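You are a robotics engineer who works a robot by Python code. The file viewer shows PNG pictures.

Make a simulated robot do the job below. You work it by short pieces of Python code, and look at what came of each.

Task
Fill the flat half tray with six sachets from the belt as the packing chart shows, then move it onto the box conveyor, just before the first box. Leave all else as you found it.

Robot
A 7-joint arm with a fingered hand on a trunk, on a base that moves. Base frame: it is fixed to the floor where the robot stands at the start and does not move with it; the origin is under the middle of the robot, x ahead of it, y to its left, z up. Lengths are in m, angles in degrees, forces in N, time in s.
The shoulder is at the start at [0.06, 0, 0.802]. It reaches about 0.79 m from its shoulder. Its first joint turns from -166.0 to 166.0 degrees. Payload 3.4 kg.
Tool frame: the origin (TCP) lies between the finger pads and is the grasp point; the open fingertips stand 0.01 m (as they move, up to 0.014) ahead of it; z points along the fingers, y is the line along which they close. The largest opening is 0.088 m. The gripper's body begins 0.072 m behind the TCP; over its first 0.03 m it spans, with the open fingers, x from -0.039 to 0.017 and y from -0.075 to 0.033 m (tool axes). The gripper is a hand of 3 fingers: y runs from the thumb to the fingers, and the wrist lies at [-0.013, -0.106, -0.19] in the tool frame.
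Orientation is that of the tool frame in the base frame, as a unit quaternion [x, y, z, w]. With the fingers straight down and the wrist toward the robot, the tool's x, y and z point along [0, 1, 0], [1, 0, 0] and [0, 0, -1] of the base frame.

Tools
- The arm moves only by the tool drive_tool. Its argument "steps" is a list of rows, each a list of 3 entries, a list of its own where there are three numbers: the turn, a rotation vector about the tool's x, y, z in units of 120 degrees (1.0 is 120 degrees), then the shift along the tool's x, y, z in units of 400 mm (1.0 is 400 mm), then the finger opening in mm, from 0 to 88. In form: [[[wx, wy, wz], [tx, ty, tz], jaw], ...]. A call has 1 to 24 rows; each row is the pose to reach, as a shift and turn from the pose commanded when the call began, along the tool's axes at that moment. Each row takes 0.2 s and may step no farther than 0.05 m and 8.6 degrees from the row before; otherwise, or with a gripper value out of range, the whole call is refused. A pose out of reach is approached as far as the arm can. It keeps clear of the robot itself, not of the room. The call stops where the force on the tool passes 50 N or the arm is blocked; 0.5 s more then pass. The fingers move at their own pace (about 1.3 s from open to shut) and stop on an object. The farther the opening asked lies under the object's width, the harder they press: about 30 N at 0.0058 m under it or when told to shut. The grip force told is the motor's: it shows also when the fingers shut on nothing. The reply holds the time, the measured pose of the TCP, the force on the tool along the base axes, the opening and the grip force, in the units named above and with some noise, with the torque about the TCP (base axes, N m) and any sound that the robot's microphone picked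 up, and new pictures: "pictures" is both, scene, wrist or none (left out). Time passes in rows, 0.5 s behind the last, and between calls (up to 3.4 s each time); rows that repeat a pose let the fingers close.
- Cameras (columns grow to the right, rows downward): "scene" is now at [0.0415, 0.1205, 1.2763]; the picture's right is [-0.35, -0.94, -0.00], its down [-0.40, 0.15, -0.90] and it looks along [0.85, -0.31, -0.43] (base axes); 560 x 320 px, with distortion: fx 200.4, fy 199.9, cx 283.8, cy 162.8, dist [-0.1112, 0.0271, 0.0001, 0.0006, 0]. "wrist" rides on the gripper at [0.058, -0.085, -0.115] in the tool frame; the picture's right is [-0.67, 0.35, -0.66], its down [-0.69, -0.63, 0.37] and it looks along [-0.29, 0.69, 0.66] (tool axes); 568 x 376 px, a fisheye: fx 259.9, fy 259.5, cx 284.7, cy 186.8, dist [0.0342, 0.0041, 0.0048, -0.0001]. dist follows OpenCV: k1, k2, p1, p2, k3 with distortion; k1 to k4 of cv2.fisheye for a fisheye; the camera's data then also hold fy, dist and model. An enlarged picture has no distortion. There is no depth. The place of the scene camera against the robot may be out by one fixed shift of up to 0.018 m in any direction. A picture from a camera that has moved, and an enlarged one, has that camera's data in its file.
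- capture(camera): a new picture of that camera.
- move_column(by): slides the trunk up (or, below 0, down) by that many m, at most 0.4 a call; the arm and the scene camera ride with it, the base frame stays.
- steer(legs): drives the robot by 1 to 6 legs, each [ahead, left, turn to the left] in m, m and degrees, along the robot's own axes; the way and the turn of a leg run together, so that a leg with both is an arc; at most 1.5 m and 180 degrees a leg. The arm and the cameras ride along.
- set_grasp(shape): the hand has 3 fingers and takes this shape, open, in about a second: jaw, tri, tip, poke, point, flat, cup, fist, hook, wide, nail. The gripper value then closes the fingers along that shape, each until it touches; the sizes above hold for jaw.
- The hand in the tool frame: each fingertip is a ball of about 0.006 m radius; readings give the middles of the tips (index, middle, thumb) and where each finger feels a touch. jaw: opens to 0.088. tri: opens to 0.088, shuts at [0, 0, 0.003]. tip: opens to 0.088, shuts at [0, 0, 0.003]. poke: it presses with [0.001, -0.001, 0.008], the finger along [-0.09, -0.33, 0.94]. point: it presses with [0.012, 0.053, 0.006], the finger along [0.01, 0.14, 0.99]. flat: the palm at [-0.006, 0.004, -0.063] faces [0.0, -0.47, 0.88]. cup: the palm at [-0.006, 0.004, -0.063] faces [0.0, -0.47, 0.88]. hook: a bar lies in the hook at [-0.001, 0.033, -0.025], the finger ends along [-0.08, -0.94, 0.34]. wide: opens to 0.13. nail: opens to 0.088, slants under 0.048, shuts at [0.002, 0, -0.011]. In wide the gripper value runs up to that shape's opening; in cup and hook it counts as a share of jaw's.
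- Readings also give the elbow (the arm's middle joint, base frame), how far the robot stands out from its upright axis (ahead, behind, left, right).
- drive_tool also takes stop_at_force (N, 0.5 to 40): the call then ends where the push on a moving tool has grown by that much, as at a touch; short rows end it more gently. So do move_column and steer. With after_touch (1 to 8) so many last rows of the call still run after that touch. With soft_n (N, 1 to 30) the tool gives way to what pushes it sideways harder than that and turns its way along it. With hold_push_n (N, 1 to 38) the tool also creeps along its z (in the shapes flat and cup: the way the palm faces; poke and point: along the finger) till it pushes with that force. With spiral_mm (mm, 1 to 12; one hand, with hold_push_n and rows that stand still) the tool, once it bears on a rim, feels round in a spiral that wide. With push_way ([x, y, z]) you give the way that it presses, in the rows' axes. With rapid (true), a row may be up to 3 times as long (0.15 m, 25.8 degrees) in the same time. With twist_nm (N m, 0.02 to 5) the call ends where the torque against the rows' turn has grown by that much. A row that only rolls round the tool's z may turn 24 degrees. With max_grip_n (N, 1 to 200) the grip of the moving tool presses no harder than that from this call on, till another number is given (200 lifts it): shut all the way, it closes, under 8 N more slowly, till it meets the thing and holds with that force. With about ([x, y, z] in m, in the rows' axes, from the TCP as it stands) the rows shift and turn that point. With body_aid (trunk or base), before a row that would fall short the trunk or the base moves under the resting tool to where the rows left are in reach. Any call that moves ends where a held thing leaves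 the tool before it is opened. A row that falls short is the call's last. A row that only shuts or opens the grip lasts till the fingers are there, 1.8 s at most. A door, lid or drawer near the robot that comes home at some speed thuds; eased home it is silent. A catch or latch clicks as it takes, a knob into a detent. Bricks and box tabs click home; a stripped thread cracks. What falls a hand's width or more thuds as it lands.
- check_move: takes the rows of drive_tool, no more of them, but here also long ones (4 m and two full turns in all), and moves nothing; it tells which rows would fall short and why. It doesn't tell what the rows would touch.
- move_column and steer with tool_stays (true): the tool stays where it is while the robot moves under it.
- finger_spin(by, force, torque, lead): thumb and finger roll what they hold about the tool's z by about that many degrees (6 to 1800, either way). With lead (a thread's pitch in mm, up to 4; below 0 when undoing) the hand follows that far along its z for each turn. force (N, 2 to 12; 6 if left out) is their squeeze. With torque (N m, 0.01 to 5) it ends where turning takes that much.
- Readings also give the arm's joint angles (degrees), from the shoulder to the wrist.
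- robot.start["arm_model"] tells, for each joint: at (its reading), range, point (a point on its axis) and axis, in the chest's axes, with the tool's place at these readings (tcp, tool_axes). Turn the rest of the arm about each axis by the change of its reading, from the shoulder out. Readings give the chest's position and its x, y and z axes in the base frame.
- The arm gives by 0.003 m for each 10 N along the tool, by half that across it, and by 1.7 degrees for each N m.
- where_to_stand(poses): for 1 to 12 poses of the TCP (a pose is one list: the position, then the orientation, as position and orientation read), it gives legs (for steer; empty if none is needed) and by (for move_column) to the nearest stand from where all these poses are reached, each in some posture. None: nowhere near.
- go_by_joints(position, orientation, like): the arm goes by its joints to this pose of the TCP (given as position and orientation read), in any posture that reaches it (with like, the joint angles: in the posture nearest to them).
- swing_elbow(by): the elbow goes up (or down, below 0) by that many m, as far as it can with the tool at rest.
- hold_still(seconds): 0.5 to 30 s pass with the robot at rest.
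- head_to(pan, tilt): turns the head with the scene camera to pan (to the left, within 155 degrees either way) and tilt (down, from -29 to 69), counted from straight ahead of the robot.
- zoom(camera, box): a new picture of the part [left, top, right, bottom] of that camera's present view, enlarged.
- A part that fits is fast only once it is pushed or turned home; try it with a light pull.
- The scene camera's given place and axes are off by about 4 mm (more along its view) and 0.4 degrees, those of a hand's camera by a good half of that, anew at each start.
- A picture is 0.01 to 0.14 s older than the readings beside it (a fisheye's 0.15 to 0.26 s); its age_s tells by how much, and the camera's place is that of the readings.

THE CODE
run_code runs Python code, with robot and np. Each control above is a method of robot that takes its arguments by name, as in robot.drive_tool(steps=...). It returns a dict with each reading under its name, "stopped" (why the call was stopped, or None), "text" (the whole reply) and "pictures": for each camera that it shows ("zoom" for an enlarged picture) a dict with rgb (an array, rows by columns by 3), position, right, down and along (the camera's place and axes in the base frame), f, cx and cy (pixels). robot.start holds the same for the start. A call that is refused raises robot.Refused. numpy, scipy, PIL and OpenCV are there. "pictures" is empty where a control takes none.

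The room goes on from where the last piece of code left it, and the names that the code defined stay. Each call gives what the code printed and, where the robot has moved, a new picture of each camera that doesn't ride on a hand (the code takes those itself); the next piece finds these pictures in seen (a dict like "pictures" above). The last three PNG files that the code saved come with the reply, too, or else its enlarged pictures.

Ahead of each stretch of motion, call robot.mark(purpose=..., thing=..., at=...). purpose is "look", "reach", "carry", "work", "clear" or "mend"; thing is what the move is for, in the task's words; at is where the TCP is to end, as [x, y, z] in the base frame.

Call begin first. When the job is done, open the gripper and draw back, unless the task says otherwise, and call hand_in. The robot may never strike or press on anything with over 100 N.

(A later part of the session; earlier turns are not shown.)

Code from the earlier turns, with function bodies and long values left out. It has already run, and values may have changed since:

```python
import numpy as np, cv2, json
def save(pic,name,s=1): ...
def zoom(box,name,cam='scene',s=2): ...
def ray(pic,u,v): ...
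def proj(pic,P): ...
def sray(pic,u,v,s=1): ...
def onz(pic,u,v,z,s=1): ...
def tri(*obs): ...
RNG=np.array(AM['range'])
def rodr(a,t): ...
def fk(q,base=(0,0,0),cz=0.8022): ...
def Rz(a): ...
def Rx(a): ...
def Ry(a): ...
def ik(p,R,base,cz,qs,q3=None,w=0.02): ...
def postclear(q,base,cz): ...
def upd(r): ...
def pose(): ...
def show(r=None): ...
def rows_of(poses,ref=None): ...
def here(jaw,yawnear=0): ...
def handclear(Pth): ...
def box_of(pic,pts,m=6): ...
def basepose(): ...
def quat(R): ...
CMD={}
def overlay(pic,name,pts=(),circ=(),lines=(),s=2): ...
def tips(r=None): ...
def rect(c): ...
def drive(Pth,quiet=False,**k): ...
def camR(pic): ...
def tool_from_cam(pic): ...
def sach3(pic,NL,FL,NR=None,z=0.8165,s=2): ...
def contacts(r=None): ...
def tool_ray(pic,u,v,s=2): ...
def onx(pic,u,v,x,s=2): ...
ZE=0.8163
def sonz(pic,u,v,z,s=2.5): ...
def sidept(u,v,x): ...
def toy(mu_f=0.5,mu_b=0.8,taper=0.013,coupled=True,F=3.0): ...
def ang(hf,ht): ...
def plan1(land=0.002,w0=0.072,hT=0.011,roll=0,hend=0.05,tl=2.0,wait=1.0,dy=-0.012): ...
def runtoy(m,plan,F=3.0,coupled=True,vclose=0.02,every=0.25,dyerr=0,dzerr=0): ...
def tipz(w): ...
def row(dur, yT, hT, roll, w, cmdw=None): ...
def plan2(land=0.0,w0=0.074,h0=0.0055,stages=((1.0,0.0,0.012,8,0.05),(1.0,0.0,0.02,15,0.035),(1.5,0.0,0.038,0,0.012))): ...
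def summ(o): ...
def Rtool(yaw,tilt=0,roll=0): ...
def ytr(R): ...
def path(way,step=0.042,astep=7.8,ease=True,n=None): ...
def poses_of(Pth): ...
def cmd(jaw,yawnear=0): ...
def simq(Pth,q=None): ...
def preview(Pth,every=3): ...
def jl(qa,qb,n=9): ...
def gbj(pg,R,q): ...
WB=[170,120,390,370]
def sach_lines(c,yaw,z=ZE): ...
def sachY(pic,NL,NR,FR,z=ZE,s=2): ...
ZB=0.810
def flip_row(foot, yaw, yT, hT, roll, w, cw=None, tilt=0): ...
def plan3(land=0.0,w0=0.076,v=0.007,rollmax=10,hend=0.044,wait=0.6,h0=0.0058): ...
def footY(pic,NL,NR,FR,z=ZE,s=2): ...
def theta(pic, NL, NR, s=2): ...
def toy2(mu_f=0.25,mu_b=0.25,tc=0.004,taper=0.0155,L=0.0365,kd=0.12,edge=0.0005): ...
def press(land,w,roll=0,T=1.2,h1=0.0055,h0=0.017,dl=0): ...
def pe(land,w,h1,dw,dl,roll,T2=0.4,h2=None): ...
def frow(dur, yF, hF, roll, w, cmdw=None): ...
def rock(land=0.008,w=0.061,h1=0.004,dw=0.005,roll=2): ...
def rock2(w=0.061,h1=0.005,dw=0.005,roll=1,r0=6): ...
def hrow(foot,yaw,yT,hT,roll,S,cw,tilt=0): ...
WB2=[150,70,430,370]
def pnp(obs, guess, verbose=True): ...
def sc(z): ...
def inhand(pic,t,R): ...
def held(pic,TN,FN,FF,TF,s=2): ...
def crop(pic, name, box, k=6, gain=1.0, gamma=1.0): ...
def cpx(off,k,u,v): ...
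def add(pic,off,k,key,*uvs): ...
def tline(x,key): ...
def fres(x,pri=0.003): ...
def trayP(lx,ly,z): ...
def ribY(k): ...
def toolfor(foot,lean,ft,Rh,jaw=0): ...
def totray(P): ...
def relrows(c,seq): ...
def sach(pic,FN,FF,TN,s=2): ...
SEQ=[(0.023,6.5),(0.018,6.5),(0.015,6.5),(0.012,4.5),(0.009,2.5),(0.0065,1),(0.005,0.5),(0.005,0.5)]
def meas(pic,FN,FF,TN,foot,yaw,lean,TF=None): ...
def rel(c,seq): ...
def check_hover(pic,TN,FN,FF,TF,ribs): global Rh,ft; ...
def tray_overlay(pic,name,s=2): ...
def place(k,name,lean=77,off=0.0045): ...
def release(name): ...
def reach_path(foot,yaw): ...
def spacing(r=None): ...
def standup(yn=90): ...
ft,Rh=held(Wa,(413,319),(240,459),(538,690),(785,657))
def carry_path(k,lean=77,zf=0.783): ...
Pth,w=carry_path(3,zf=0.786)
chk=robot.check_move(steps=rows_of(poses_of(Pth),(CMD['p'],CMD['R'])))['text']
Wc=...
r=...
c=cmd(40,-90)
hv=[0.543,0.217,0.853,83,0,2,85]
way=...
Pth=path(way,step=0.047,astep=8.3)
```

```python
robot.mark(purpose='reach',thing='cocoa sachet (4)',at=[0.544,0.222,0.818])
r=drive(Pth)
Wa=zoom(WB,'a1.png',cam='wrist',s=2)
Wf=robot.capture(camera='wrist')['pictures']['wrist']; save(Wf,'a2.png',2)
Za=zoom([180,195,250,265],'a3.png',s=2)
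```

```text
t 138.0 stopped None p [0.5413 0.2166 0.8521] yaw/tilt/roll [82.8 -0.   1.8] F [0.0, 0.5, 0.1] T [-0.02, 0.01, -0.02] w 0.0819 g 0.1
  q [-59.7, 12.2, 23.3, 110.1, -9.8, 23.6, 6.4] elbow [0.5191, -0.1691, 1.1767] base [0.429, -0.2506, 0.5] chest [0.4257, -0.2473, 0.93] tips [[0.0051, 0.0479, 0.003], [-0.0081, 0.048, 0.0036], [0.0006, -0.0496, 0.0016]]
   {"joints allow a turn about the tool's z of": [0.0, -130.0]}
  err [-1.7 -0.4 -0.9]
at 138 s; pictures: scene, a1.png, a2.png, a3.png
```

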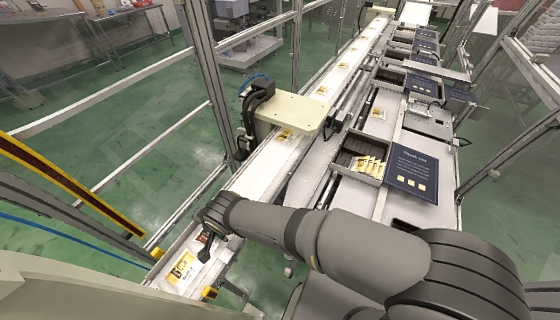

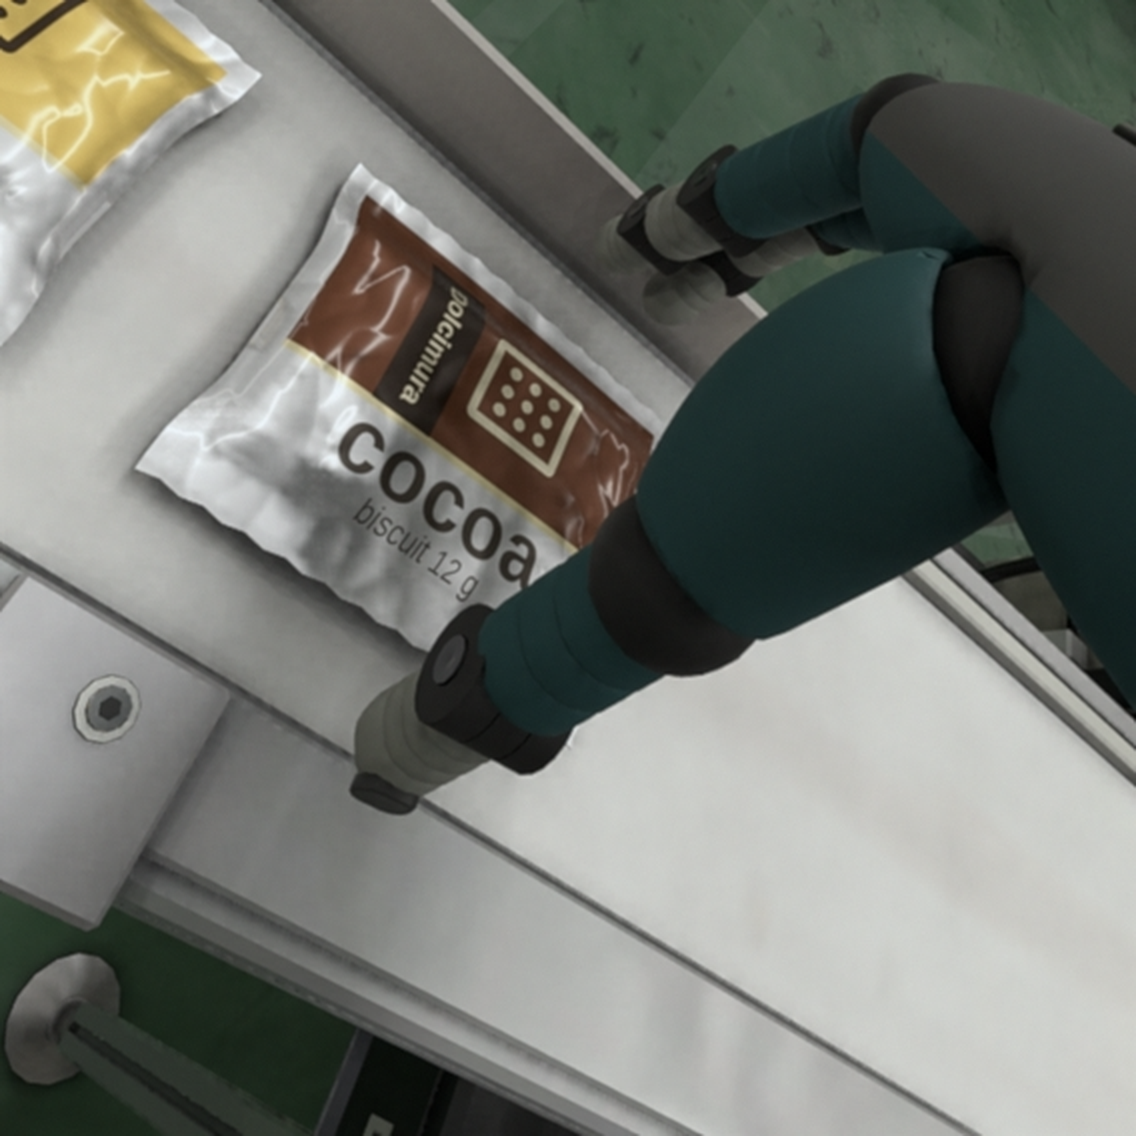

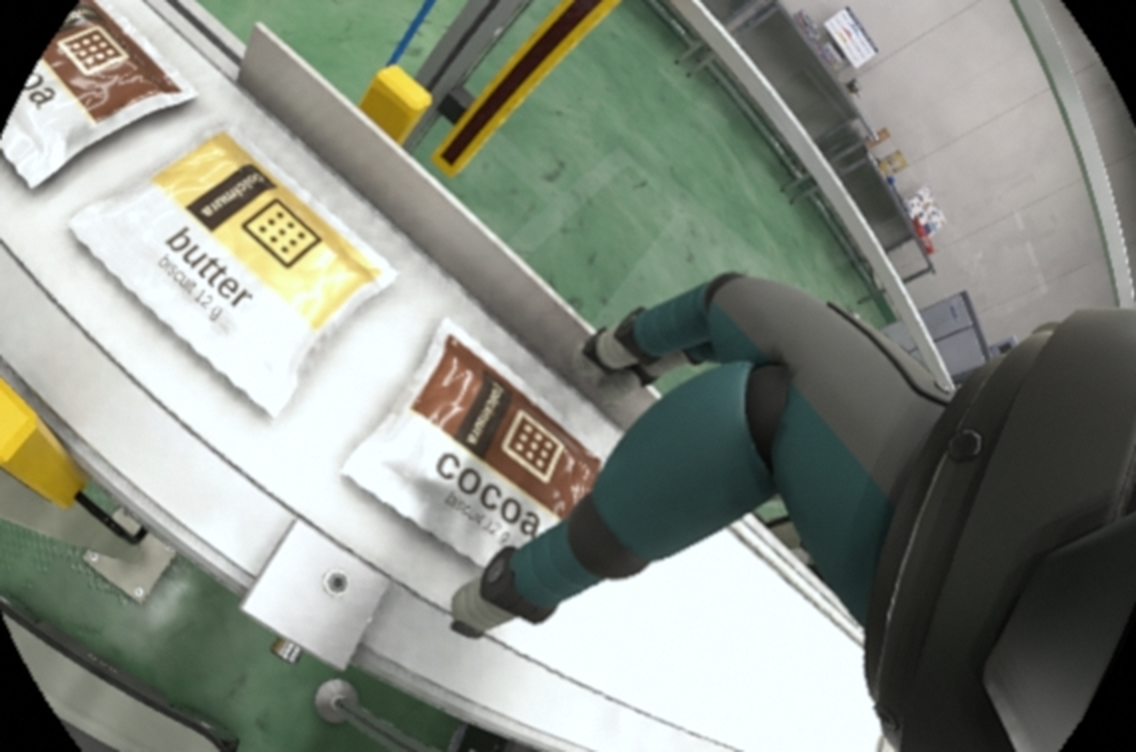

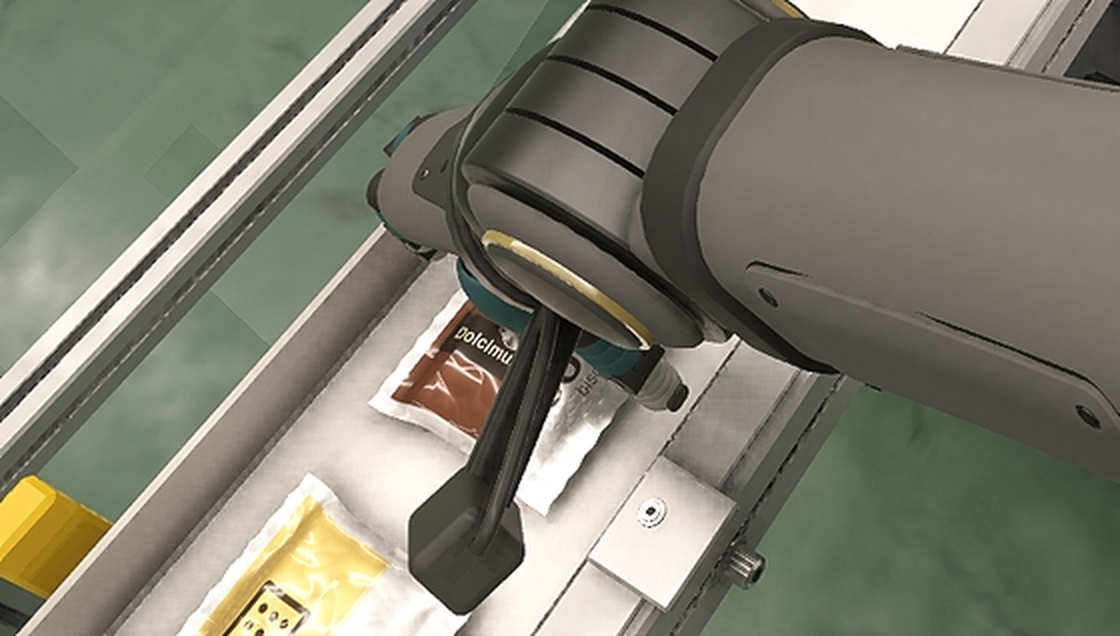

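```python
print(RNG)
f4,y4=sach(Wa,(135,467),(573,749),(360,162))
for uv in ((268,0),(480,190),(692,385)): print('wall bottom',np.round(onz(Wa,*uv,ZB,2),4))
for uv in ((433,0),(635,200),(760,320)): print('wall top',[np.round(onz(Wa,*uv,z,2),4) for z in (0.835,0.84,0.845)])
print('block',[np.round(onz(Wa,230,692,z,2),4) for z in (0.812,0.816)],'belt edge',np.round(onz(Wa,600,905,ZB,2),4))
f5,y5=sach(Wf,(68,222),(274,418),(223,124)); print(np.round(onz(Wf,399,273,ZE,2),4))
print('cocoa6',np.round(onz(Wf,32,188,ZE,2),4),np.round(onz(Wf,199,94,ZE,2),4))
print('wall start',np.round(onz(Wf,237,82,ZB,2),4),[np.round(onz(Wf,257,23,z,2),4) for z in (0.835,0.84,0.845)])
def onx_(pic,u,v,x):
    o,d=tool_ray(pic,u,v,2); return (o+d*(x-o[0])/d[0]).round(4)
for nm,uv,x in (('tip',(625,250),0.005),('DIP cap',(632,215),0.014),('PIP cap',(706,172),0.017),('MCP',(900,95),0.02)): print(nm,onx_(Wa,*uv,x))
print(np.array(proj(Wa,tips()[0]))*2)
```

```text
[[-164.  164.]
 [ -84.  118.]
 [-147.  147.]
 [   2.  147.]
 [-164.  164.]
 [-115.  115.]
 [-172.  172.]]
foot [0.5399 0.1933 0.8163] w 0.0927 l 0.0729 yaw -2.1 / -2.0
wall bottom [0.4636 0.2912 0.81  ]
wall bottom [0.5227 0.2884 0.81  ]
wall bottom [0.5954 0.2838 0.81  ]
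wall top [array([0.4874, 0.2972, 0.835 ]), array([0.4868, 0.2915, 0.84  ]), array([0.4862, 0.2858, 0.845 ])]
wall top [array([0.5473, 0.2932, 0.835 ]), array([0.5445, 0.2876, 0.84  ]), array([0.5417, 0.2821, 0.845 ])]
wall top [array([0.5904, 0.2912, 0.835 ]), array([0.586 , 0.2857, 0.84  ]), array([0.5816, 0.2803, 0.845 ])]
block [array([0.5246, 0.175 , 0.812 ]), array([0.5232, 0.1743, 0.816 ])] belt edge [0.6065 0.1724 0.81  ]
foot [0.4226 0.1993 0.8163] w 0.0909 l 0.0682 yaw -3.4 / -3.5
[0.4715 0.2695 0.8163]
cocoa6 [0.3586 0.2018 0.8163] [0.3638 0.2736 0.8163]
wall start [0.3633 0.2971 0.81  ] [array([0.3584, 0.3045, 0.835 ]), array([0.3626, 0.2985, 0.84  ]), array([0.3668, 0.2926, 0.845 ])]
tip [ 0.005   0.0448 -0.0002]
DIP cap [ 0.014   0.0345 -0.0157]
PIP cap [ 0.017   0.0259 -0.0382]
MCP [ 0.02    0.0077 -0.0751]
[622.4857 257.3908]
at 138 s; pictures: none, as the robot has not moved
```

```python
def frow2(foot,yaw,yF,zF,roll,jaw,tilt=0):
    # fingertip middles yF beyond the foot, at height zF
    R=Rtool(yaw,tilt,roll); e=np.array([np.cos(np.radians(yaw)),np.sin(np.radians(yaw)),0])
    F=np.array([foot[0],foot[1],zF])+e*yF
    return [*(F-R@[0,(jaw/1000+0.0122)/2,0.003]),yaw,tilt,roll,jaw]
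y4=87.9
Pth=[frow2(f4,y4-2.5,0.0770,0.838,2,85),frow2(f4,y4-0.5,0.0785,0.828,2,85),frow2(f4,y4,0.0778,0.821,2,85),frow2(f4,y4,0.0752,0.818,5,78),frow2(f4,y4,0.0715,0.8175,8,70),frow2(f4,y4,0.0675,0.8175,8,60)]
print(np.round(Pth,4))
chk=robot.check_move(steps=rows_of(poses_of(Pth),(CMD['p'],CMD['R'])))['text']; print(chk[:200])
if chk.startswith('every row'):
    r=drive(Pth); contacts(); print(np.round(tips(),4))
    Wa=zoom(WB,'a1.png',cam='wrist',s=2)
```

```text
[[ 0.5422  0.2218  0.8427 85.4     0.      2.     85.    ]
 [ 0.5413  0.2233  0.8327 87.4     0.      2.     85.    ]
 [ 0.541   0.2227  0.8257 87.9     0.      2.     85.    ]
 [ 0.541   0.2239  0.8249 87.9     0.      5.     78.    ]
 [ 0.5411  0.2245  0.8262 87.9     0.      8.     70.    ]
 [ 0.5411  0.2255  0.8255 87.9     0.      8.     60.    ]]
every row is in reach
fingertips at the last pose, as now bent (base frame): [[0.537, 0.273, 0.816], [0.551, 0.272, 0.816], [0.539, 0.177, 0.831]]
t 140.7 stopped None p [0.5396 0.2252 0.8268] yaw/tilt/roll [88.2 -0.   7.9] F [-0.2, 0.5, 2.4] T [0.01, -0.02, 0.0] w 0.049 g 1.4
  q [-59.3, 20.5, 24.6, 103.3, -10.0, 29.1, 0.2] elbow [0.5333, -0.1365, 1.1627] base [0.429, -0.2506, 0.5] chest [0.4258, -0.2472, 0.93] tips [[0.0048, 0.031, 0.0029], [-0.0088, 0.0319, 0.0039], [-0.0008, -0.0289, 0.0032]]
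   {'touch': [[0.0049, 0.0272, 0.0068], [-0.011, 0.0278, 0.007], [0.0006, -0.032, 0.0105]], "joints allow a turn about the tool's z of": [130.0, -110.0]}
  err [-1.5 -0.3  1.3]
   index [0.0048, 0.031, 0.0029] [0.0049, 0.0272, 0.0068] [ 0.1 -3.8  3.9]
   middle [-0.0088, 0.0319, 0.0039] [-0.011, 0.0278, 0.007] [-2.2 -4.1  3.1]
   thumb [-0.0008, -0.0289, 0.0032] [0.0006, -0.032, 0.0105] [ 1.4 -3.1  7.3]
[[0.5358 0.2556 0.8197]
 [0.5494 0.256  0.8185]
 [0.5395 0.1961 0.8276]]
at 141 s; pictures: scene, a1.png
```

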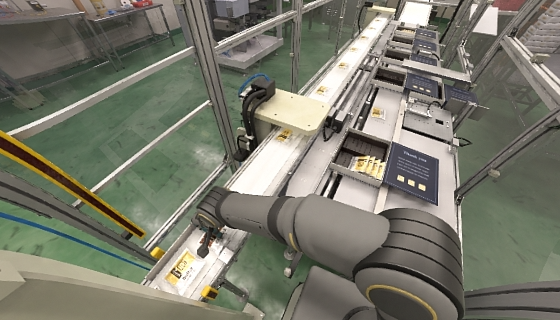

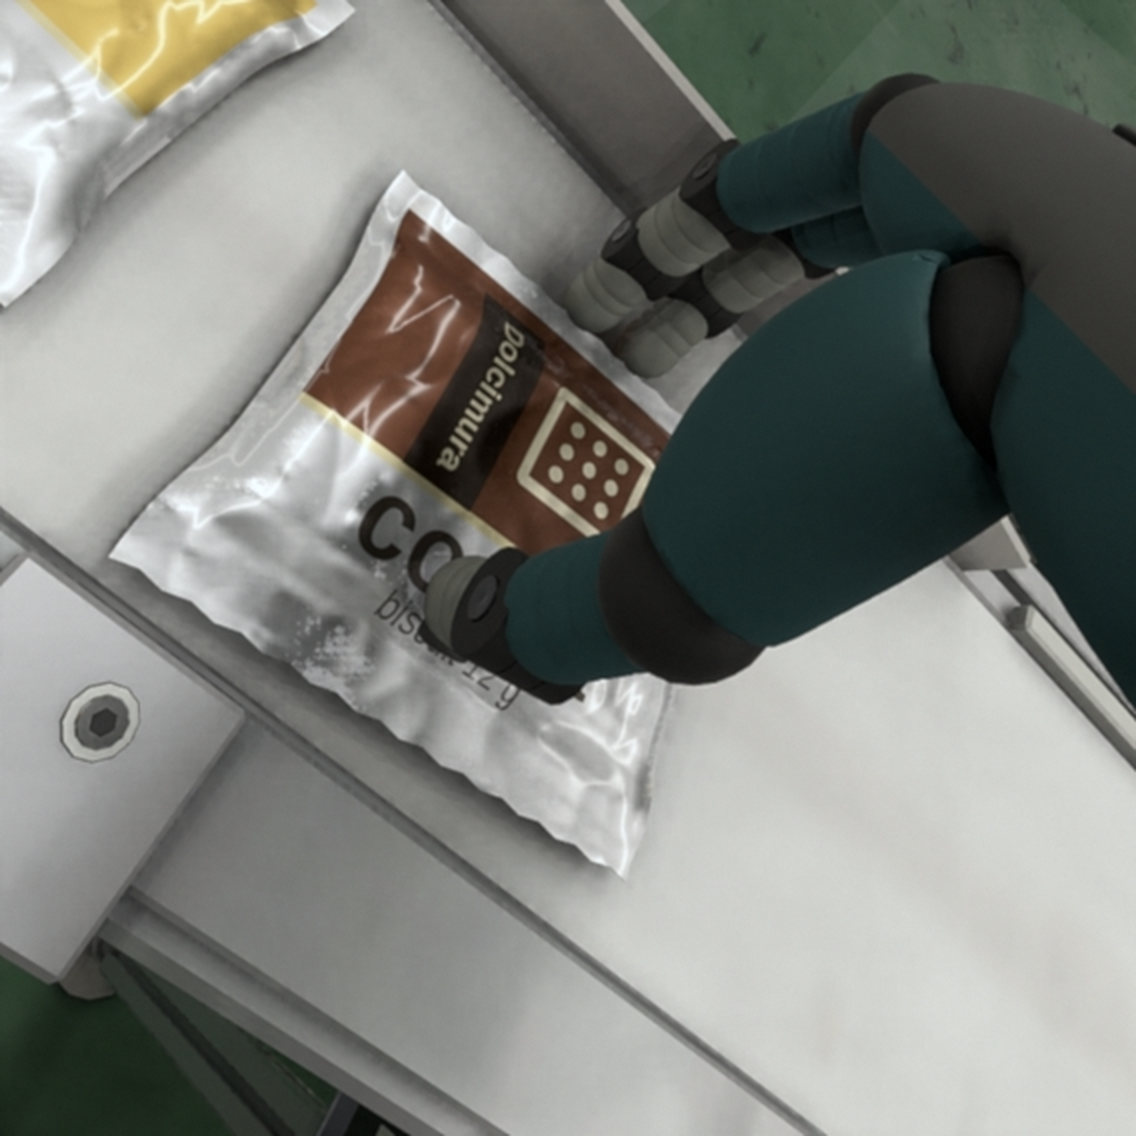

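```python
f4,y4=sach(Wa,(108,556),(625,878),(403,169))
Pth=[hrow(f4,y4,0.004,0.024,7,0.0786,66),hrow(f4,y4,0.0068,0.025,6.5,0.0726,66),hrow(f4,y4,0.0068,0.025,6.5,0.0726,60),hrow(f4,y4,0.0068,0.024,6.5,0.0726,60)]
print(np.round(Pth,4))
```

```text
foot [0.5424 0.1825 0.8163] w 0.0919 l 0.0719 yaw 2.3 / 2.0
[[ 0.5407  0.2258  0.8322 92.2715  0.      7.     66.    ]
 [ 0.5407  0.2257  0.8339 92.2715  0.      6.5    66.    ]
 [ 0.5407  0.2257  0.8339 92.2715  0.      6.5    60.    ]
 [ 0.5407  0.2257  0.8329 92.2715  0.      6.5    60.    ]]
at 141 s; pictures: none, as the robot has not moved
```

```python
y4=91.5
Pth=[hrow(f4,y4-1.5,0.0068,0.024,7,0.0726,64),hrow(f4,y4,0.0068,0.025,6.5,0.0726,64),hrow(f4,y4,0.0068,0.025,6.5,0.0726,60)]+[hrow(f4,y4,0.0068,h,ro,0.0726,60) for h,ro in SEQ]
r=drive(Pth); contacts(); print(np.round(tips(),4))
Wa=zoom(WB,'a1.png',cam='wrist',s=2)
```

```text
t 143.7 stopped None p [0.5413 0.2243 0.8195] yaw/tilt/roll [91.5  0.2  0.2] F [0.2, -0.6, 4.5] T [0.15, -0.04, 0.01] w 0.058 g 0.0
  q [-51.8, 18.6, 30.3, 110.9, -4.2, 16.9, -9.6] elbow [0.5426, -0.1463, 1.1636] base [0.429, -0.2506, 0.5] chest [0.4257, -0.2476, 0.93] tips [[0.0055, 0.0366, 0.003], [-0.0089, 0.0357, 0.0026], [0.0006, -0.0373, 0.0019]]
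   {'touch': [None, [-0.0078, 0.0346, 0.0102], [-0.001, -0.0334, 0.0071]], "joints allow a turn about the tool's z of": [10.0, -130.0]}
  err [ 0.1 -1.3  1.8]
   index [0.0055, 0.0366, 0.003] None None
   middle [-0.0089, 0.0357, 0.0026] [-0.0078, 0.0346, 0.0102] [ 1.1 -1.1  7.6]
   thumb [0.0006, -0.0373, 0.0019] [-0.001, -0.0334, 0.0071] [-1.6  3.9  5.2]
[[0.5348 0.2607 0.8164]
 [0.5493 0.2602 0.8167]
 [0.5417 0.187  0.8177]]
at 144 s; pictures: scene, a1.png
```

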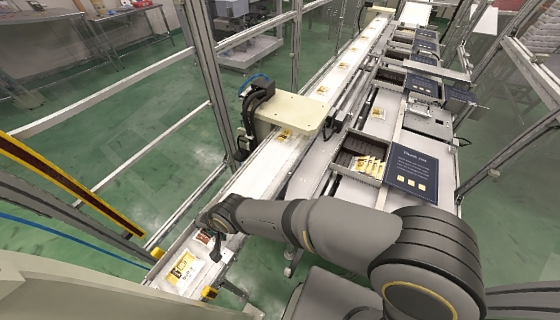

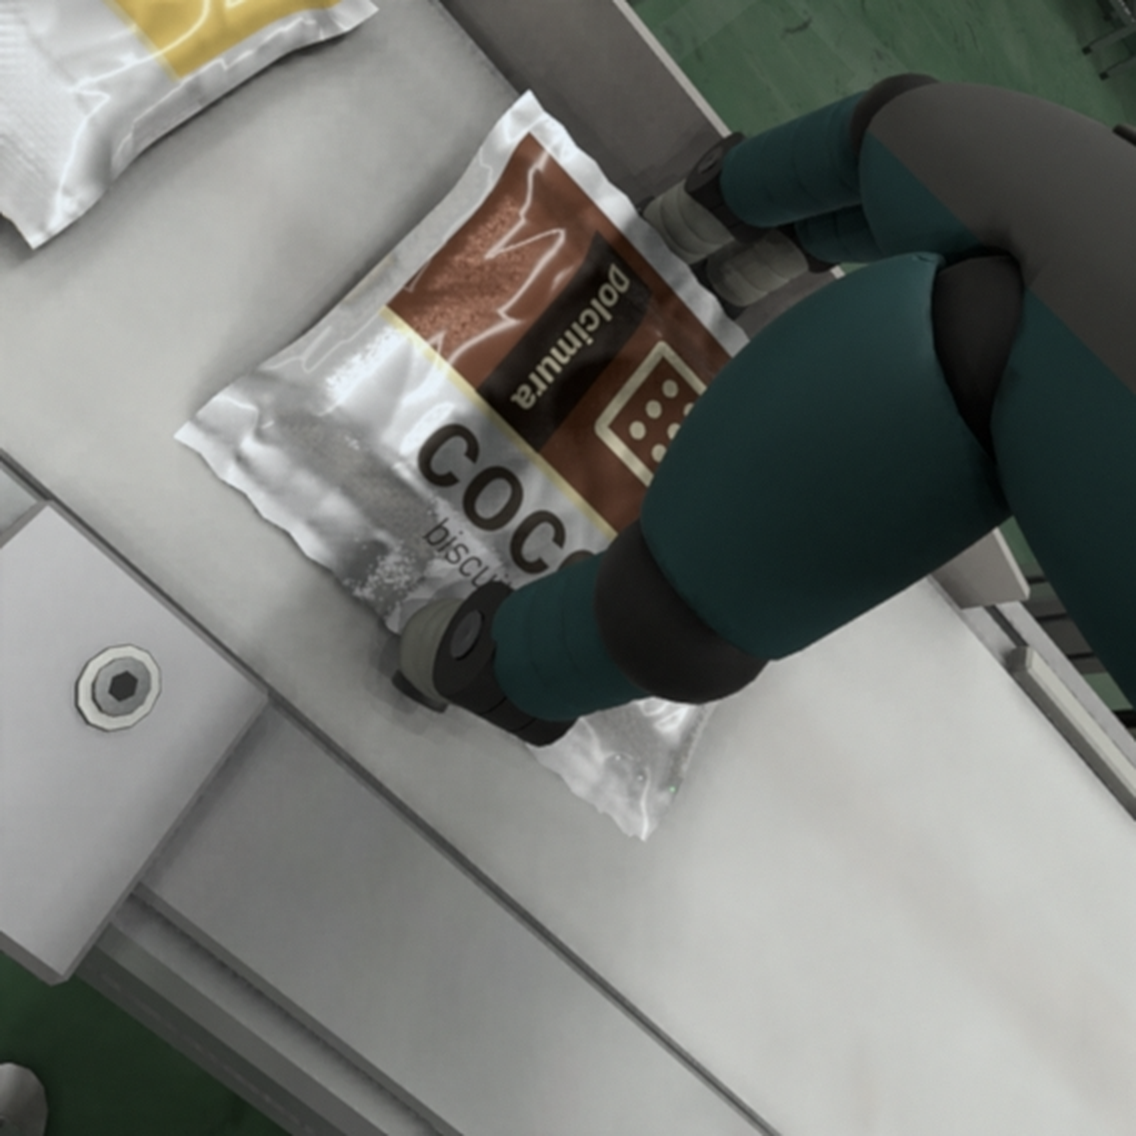

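```python
ok=standup()
Wa=zoom(WB2,'a1.png',cam='wrist',s=2)
```

```text
t 145.5 stopped None p [0.5405 0.2209 0.8225] yaw/tilt/roll [91.5  0.2  3.1] F [-1.1, 0.2, -0.3] T [-0.01, -0.04, -0.04] w 0.0295 g 8.6
  q [-52.6, 18.4, 29.6, 109.3, -4.7, 21.3, -8.7] elbow [0.539, -0.1486, 1.169] base [0.429, -0.2506, 0.5] chest [0.4258, -0.2473, 0.9299] tips [[0.0052, 0.0148, 0.0016], [-0.0087, 0.0185, 0.0026], [-0.0007, -0.0189, 0.001]]
   {'touch': [None, None, [0.0009, -0.0132, 0.0023]], "joints allow a turn about the tool's z of": [150.0, -120.0]}
  err [-0.9  0.3  0.8]
   index [0.0052, 0.0148, 0.0016] None None
   middle [-0.0087, 0.0185, 0.0026] None None
   thumb [-0.0007, -0.0189, 0.001] [0.0009, -0.0132, 0.0023] [1.6 5.7 1.3]
spacing 0.03555
t 148.7 stopped None p [0.5407 0.208  0.8515] yaw/tilt/roll [91.3  0.   0.2] F [0.3, -0.6, 0.0] T [-0.01, 0.01, 0.02] w 0.0064 g 7.0
  q [-45.7, 11.5, 35.1, 113.1, 3.2, 21.3, -15.3] elbow [0.5285, -0.1744, 1.1813] base [0.429, -0.2506, 0.5] chest [0.4258, -0.2473, 0.9299] tips [[0.0045, 0.0078, 0.0036], [-0.0085, 0.0085, 0.0034], [0.0, -0.0095, 0.0022]]
   {'mean force': [0.0, 0.33, 0.33], 'touch': [[0.0045, 0.0039, 0.0031], [-0.0098, 0.0047, 0.0038], [-0.0003, -0.0052, 0.0022]], "joints allow a turn about the tool's z of": [0.0, -130.0]}
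  err [-1.  -0.6 -0.5]
   index [0.0045, 0.0078, 0.0036] [0.0045, 0.0039, 0.0031] [ 0.  -3.9 -0.5]
   middle [-0.0085, 0.0085, 0.0034] [-0.0098, 0.0047, 0.0038] [-1.3 -3.8  0.4]
   thumb [0.0, -0.0095, 0.0022] [-0.0003, -0.0052, 0.0022] [-0.3  4.3  0. ]
at 149 s; pictures: scene, a1.png
```

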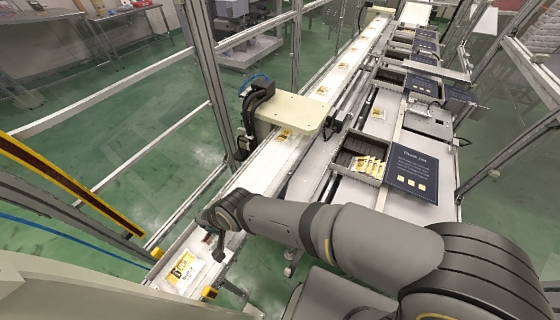

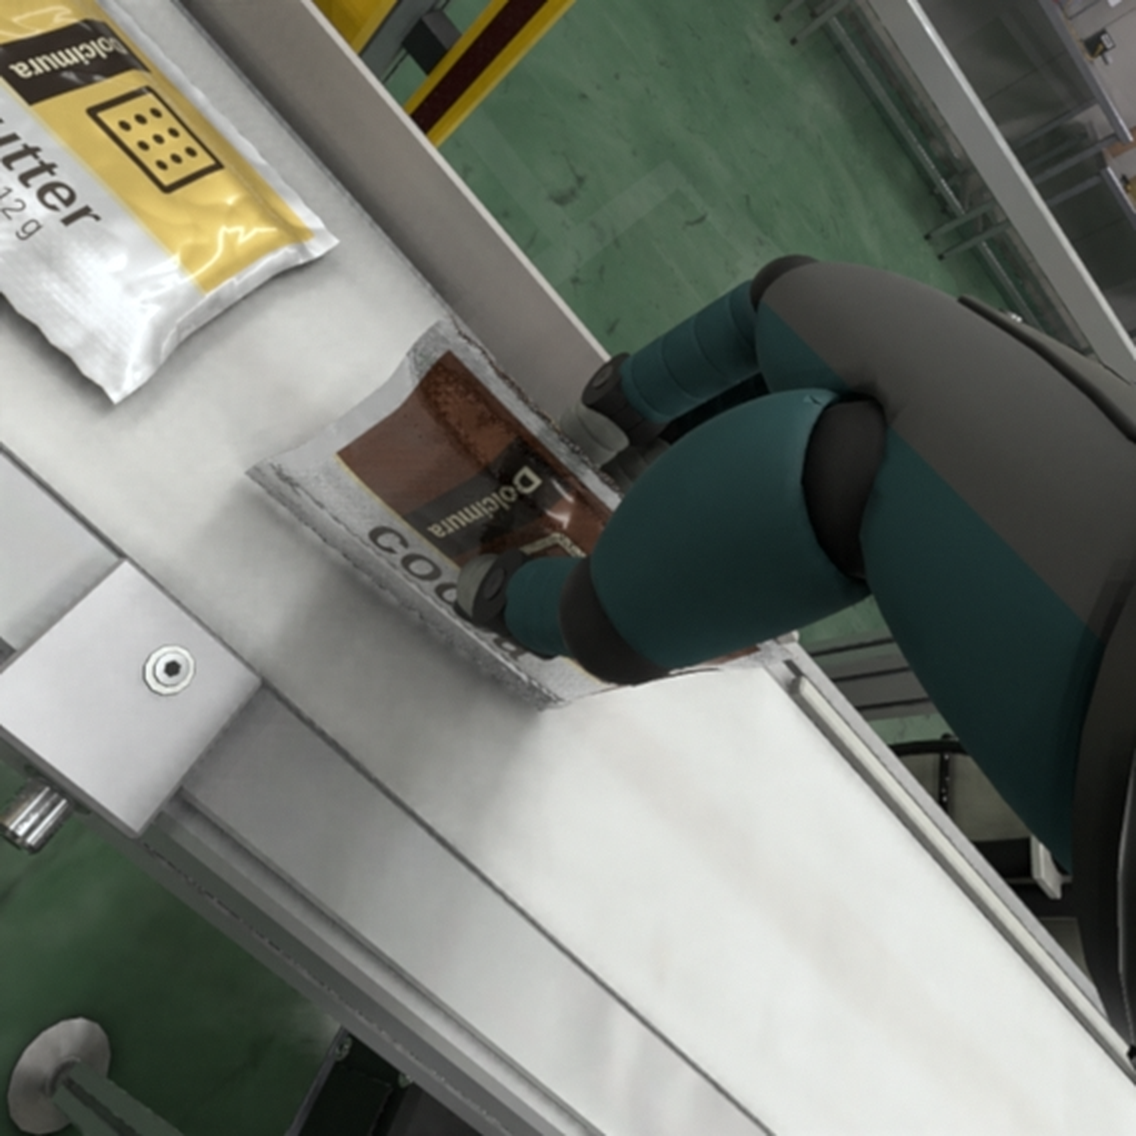

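```python
ft,Rh=held(Wa,(447,318),(245,470),(540,711),(797,655))
def carry_path2(k,lean=79,zf=0.785):
    c=cmd(0,90)
    w=toolfor(trayP(0,ribY(k)-0.005,zf),lean,ft,Rh); w[3]=max(w[3],c[3]-177.5)
    way=[c,[c[0]+0.015,c[1]-0.02,0.89,c[3]-10,0,1,0],[c[0]+0.45*(0.76-c[0]),0.08,0.91,50,0,2,0],[0.735,-0.08,0.91,-5,0,3,0],[0.772,w[1]+0.11,0.893,w[3]+32,w[4]*0.6,w[5]*0.6,0],[w[0],w[1]+0.022,0.858,w[3]+7,w[4],w[5]*0.9,0],w]
    return path(way,step=0.047,astep=8.3),w
Pth,w=carry_path2(4); print(len(Pth),np.round(w,4)); preview(Pth)
print(np.round(onz(Wa,114,403,ZE,2),4),np.round(onz(Wa,340,241,ZE,2),4))
```

```text
in hand: foot [-0.0018  0.0009  0.0415] rotvec [ 1.9  0.6 -2.1] rms 0.28
23 [  0.7793  -0.341    0.8261 -86.      -0.9968   9.0811   0.    ]
    1 [ 0.548  0.201  0.873 87.076  0.     0.517] [-47.   7.  33. 113.   2.  25. -10.] [ 0.51 -0.19  1.18] [0.32  0.159 0.155 0.089]
    4 [ 0.606  0.126  0.907 62.815  0.     1.695] [-43. -10.  27. 123.  -1.  32.  10.] [ 0.46 -0.25  1.19] [0.362 0.191 0.191 0.124]
    7 [ 0.664  0.045  0.91  38.525  0.     2.232] [-33. -22.  26. 131.  -5.  36.  24.] [ 0.42 -0.27  1.18] [0.366 0.24  0.24  0.182]
    10 [ 0.709 -0.025  0.91  14.232  0.     2.604] [-21. -28.  27. 135. -10.  42.  40.] [ 0.39 -0.27  1.18] [0.366 0.274 0.279 0.241]
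    13 [  0.74   -0.095   0.91  -10.058  -0.011   3.149] [ -9. -30.  28. 136. -14.  48.  54.] [ 0.38 -0.25  1.17] [0.355 0.298 0.318 0.307]
    16 [  0.761  -0.168   0.903 -34.326  -0.287   4.205] [  4. -28.  28. 135. -19.  53.  68.] [ 0.39 -0.23  1.17] [0.334 0.314 0.367 0.383]
    19 [  0.774  -0.247   0.89  -58.55   -0.676   5.822] [ 16. -22.  27. 134. -23.  57.  80.] [ 0.42 -0.21  1.18] [0.323 0.323 0.433 0.47 ]
    22 [  0.779  -0.331   0.844 -82.628  -0.997   8.632] [ 27.  -9.  23. 132. -30.  55.  96.] [ 0.48 -0.23  1.19] [0.35  0.35  0.515 0.567]
    23 [  0.779  -0.341   0.826 -86.     -0.997   9.081] [ 28.  -5.  23. 132. -33.  54. 101.] [ 0.5  -0.24  1.19] [0.362 0.362 0.526 0.58 ]
every row is in reach
fingertips at the last pose, as now bent (base frame): [[0.784, -0.348, 0.821], [0.77, -0.35, 0.821], [0.778, -0.332, 0.825]]
[0.4698 0.1967 0.8163] [0.4736 0.2701 0.8163]
at 149 s; pictures: scene
```

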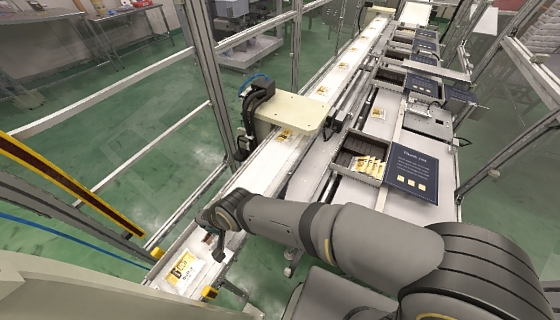

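```python
robot.mark(purpose='carry',thing='cocoa sachet (4)',at=[0.779,-0.341,0.798])
r=drive(Pth); contacts()
Wc=zoom(WB2,'a1.png',cam='wrist',s=2)
ZT=zoom([378,200,482,292],'a2.png',s=2.5)
```

```text
t 153.9 stopped None p [ 0.7784 -0.3424  0.8254] yaw/tilt/roll [-86.1  -1.1   9.1] F [0.0, 0.3, -0.8] T [0.02, -0.01, -0.01] w 0.0074 g 7.1
  q [27.5, -5.0, 22.2, 132.6, -32.7, 53.4, 101.0] elbow [0.5025, -0.2415, 1.1929] base [0.429, -0.2506, 0.5] chest [0.4262, -0.2483, 0.9306] tips [[0.0052, 0.0071, 0.003], [-0.0106, 0.0075, 0.0028], [0.0001, -0.0096, 0.0019]]
   {'touch': [[0.0054, 0.0042, 0.003], [-0.0096, 0.0041, 0.0033], [0.0, -0.0045, 0.0022]], "joints allow a turn about the tool's z of": [150.0, -290.0]}
  err [-0.9 -1.4 -0.7]
   index [0.0052, 0.0071, 0.003] [0.0054, 0.0042, 0.003] [ 0.2 -2.9  0. ]
   middle [-0.0106, 0.0075, 0.0028] [-0.0096, 0.0041, 0.0033] [ 1.  -3.4  0.5]
   thumb [0.0001, -0.0096, 0.0019] [0.0, -0.0045, 0.0022] [-0.1  5.1  0.3]
at 154 s; pictures: scene, a1.png, a2.png
```

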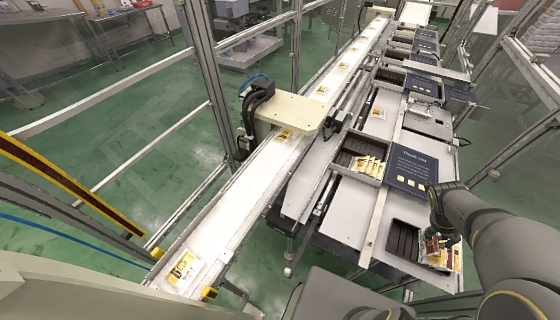

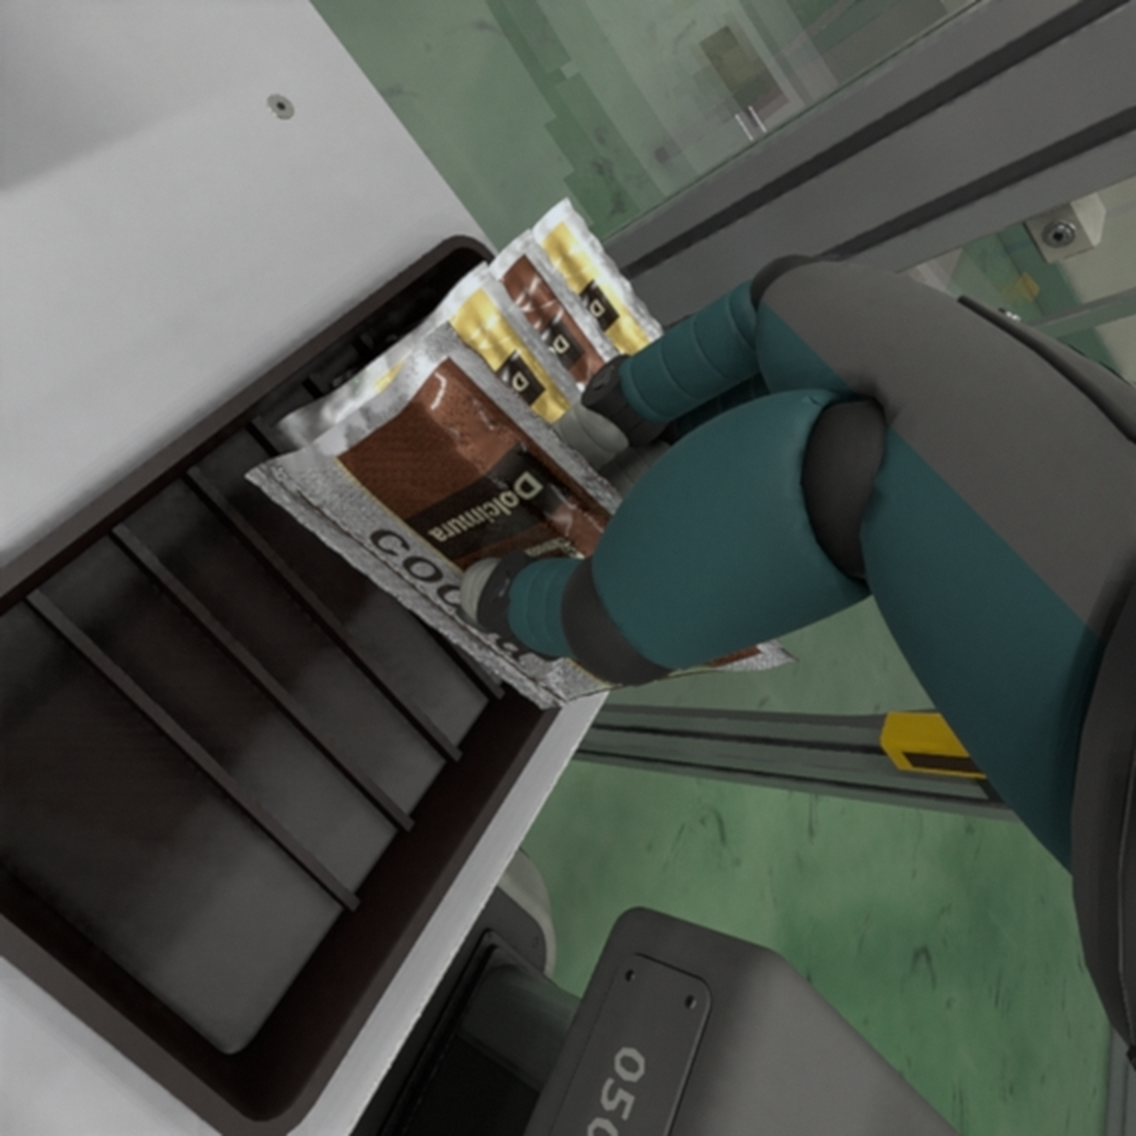

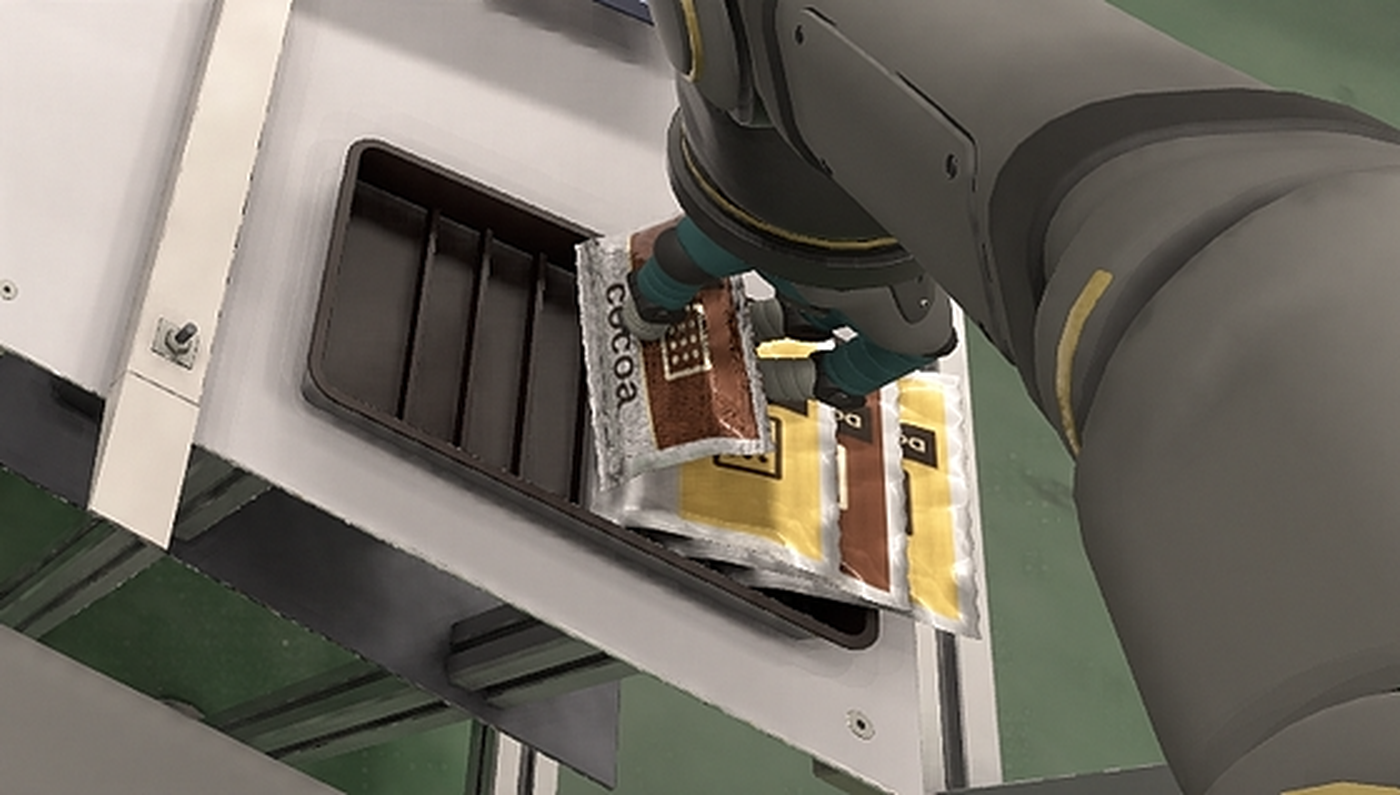

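```python
check_hover(Wc,(448,324),(245,475),(546,711),(798,661),[(4,(192,473),(457,756)),(5,(116,530),(408,824)),(6,(33,596),(353,904))])
def place(k,name,lean=79,off=0.005):
    w=np.array(toolfor(trayP(0,ribY(k)-off,0.7572),lean,ft,Rh)); c=np.array(cmd(0,-90)); print(np.round(w,4))
    Pth=[]
    for fz,fr in ((0.25,0.6),(0.58,0.95),(0.86,1),(1,1)):
        a=c+(w-c)*fr; a[2]=c[2]+(w[2]-c[2])*fz; Pth.append(a)
    r=drive(Pth); contacts(r)
    return r
r=place(4,'cocoa sachet (4)')
Wd=zoom(WB2,'a1.png',cam='wrist',s=2)
if r['stopped'] is None and abs(r['ft_force'][2])<3:
    r=release('cocoa sachet (4)')
    We=zoom(WB2,'a2.png',cam='wrist',s=2)
    ZT=zoom([378,200,482,292],'a3.png',s=2.5)
```

```text
in hand: foot [-0.0026  0.0007  0.0411] rotvec [ 1.1  0.5 -2.7] rms 0.2
FN [0.0434 0.0134 0.7849]
FF [-0.0485 -0.0021  0.7853]
rib 4 model 0.0113 [array([0.0506, 0.0135]), array([-0.0489,  0.0136])]
rib 5 model 0.0314 [array([0.0512, 0.0337]), array([-0.0484,  0.0336])]
rib 6 model 0.0516 [array([0.0512, 0.0532]), array([-0.0484,  0.0538])]
[  0.7799  -0.3418   0.7978 -95.5833  -0.9477   9.8884   0.    ]
t 155.0 stopped None p [ 0.7793 -0.3425  0.7975] yaw/tilt/roll [-95.5  -1.1   9.8] F [0.9, 0.1, 0.8] T [0.0, -0.02, -0.01] w 0.0072 g 6.9
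  q [27.3, 1.8, 22.7, 131.5, -35.1, 54.3, 113.9] elbow [0.5291, -0.256, 1.1907] base [0.429, -0.2506, 0.5] chest [0.4263, -0.2484, 0.9306] tips [[0.0052, 0.0071, 0.003], [-0.0106, 0.0075, 0.0028], [0.0001, -0.0096, 0.0019]]
   {'touch': [[0.0053, 0.0042, 0.0031], [-0.0103, 0.0042, 0.0025], [-0.0003, -0.006, 0.0019]], "joints allow a turn about the tool's z of": [140.0, -40.0]}
  err [-0.6 -0.7 -0.3]
   index [0.0052, 0.0071, 0.003] [0.0053, 0.0042, 0.0031] [ 0.1 -2.9  0.1]
   middle [-0.0106, 0.0075, 0.0028] [-0.0103, 0.0042, 0.0025] [ 0.3 -3.3 -0.3]
   thumb [0.0001, -0.0096, 0.0019] [-0.0003, -0.006, 0.0019] [-0.4  3.6  0. ]
t 157.0 stopped None p [ 0.7781 -0.3536  0.8652] yaw/tilt/roll [-95.5  -1.1   9.8] F [-0.5, 0.4, 0.3] T [0.0, -0.01, -0.02] w 0.0397 g 0.1
  q [28.3, -6.9, 20.2, 125.9, -28.0, 63.4, 100.8] elbow [0.4918, -0.2385, 1.1931] base [0.429, -0.2506, 0.5] chest [0.4262, -0.2483, 0.9306] tips [[0.0052, 0.0255, 0.0034], [-0.0109, 0.0252, 0.0031], [0.0003, -0.0261, 0.0023]]
   {"joints allow a turn about the tool's z of": [100.0, -290.0]}
  err [-1.2  0.2 -0.6]
at 157 s; pictures: scene, a1.png, a2.png, a3.png
```

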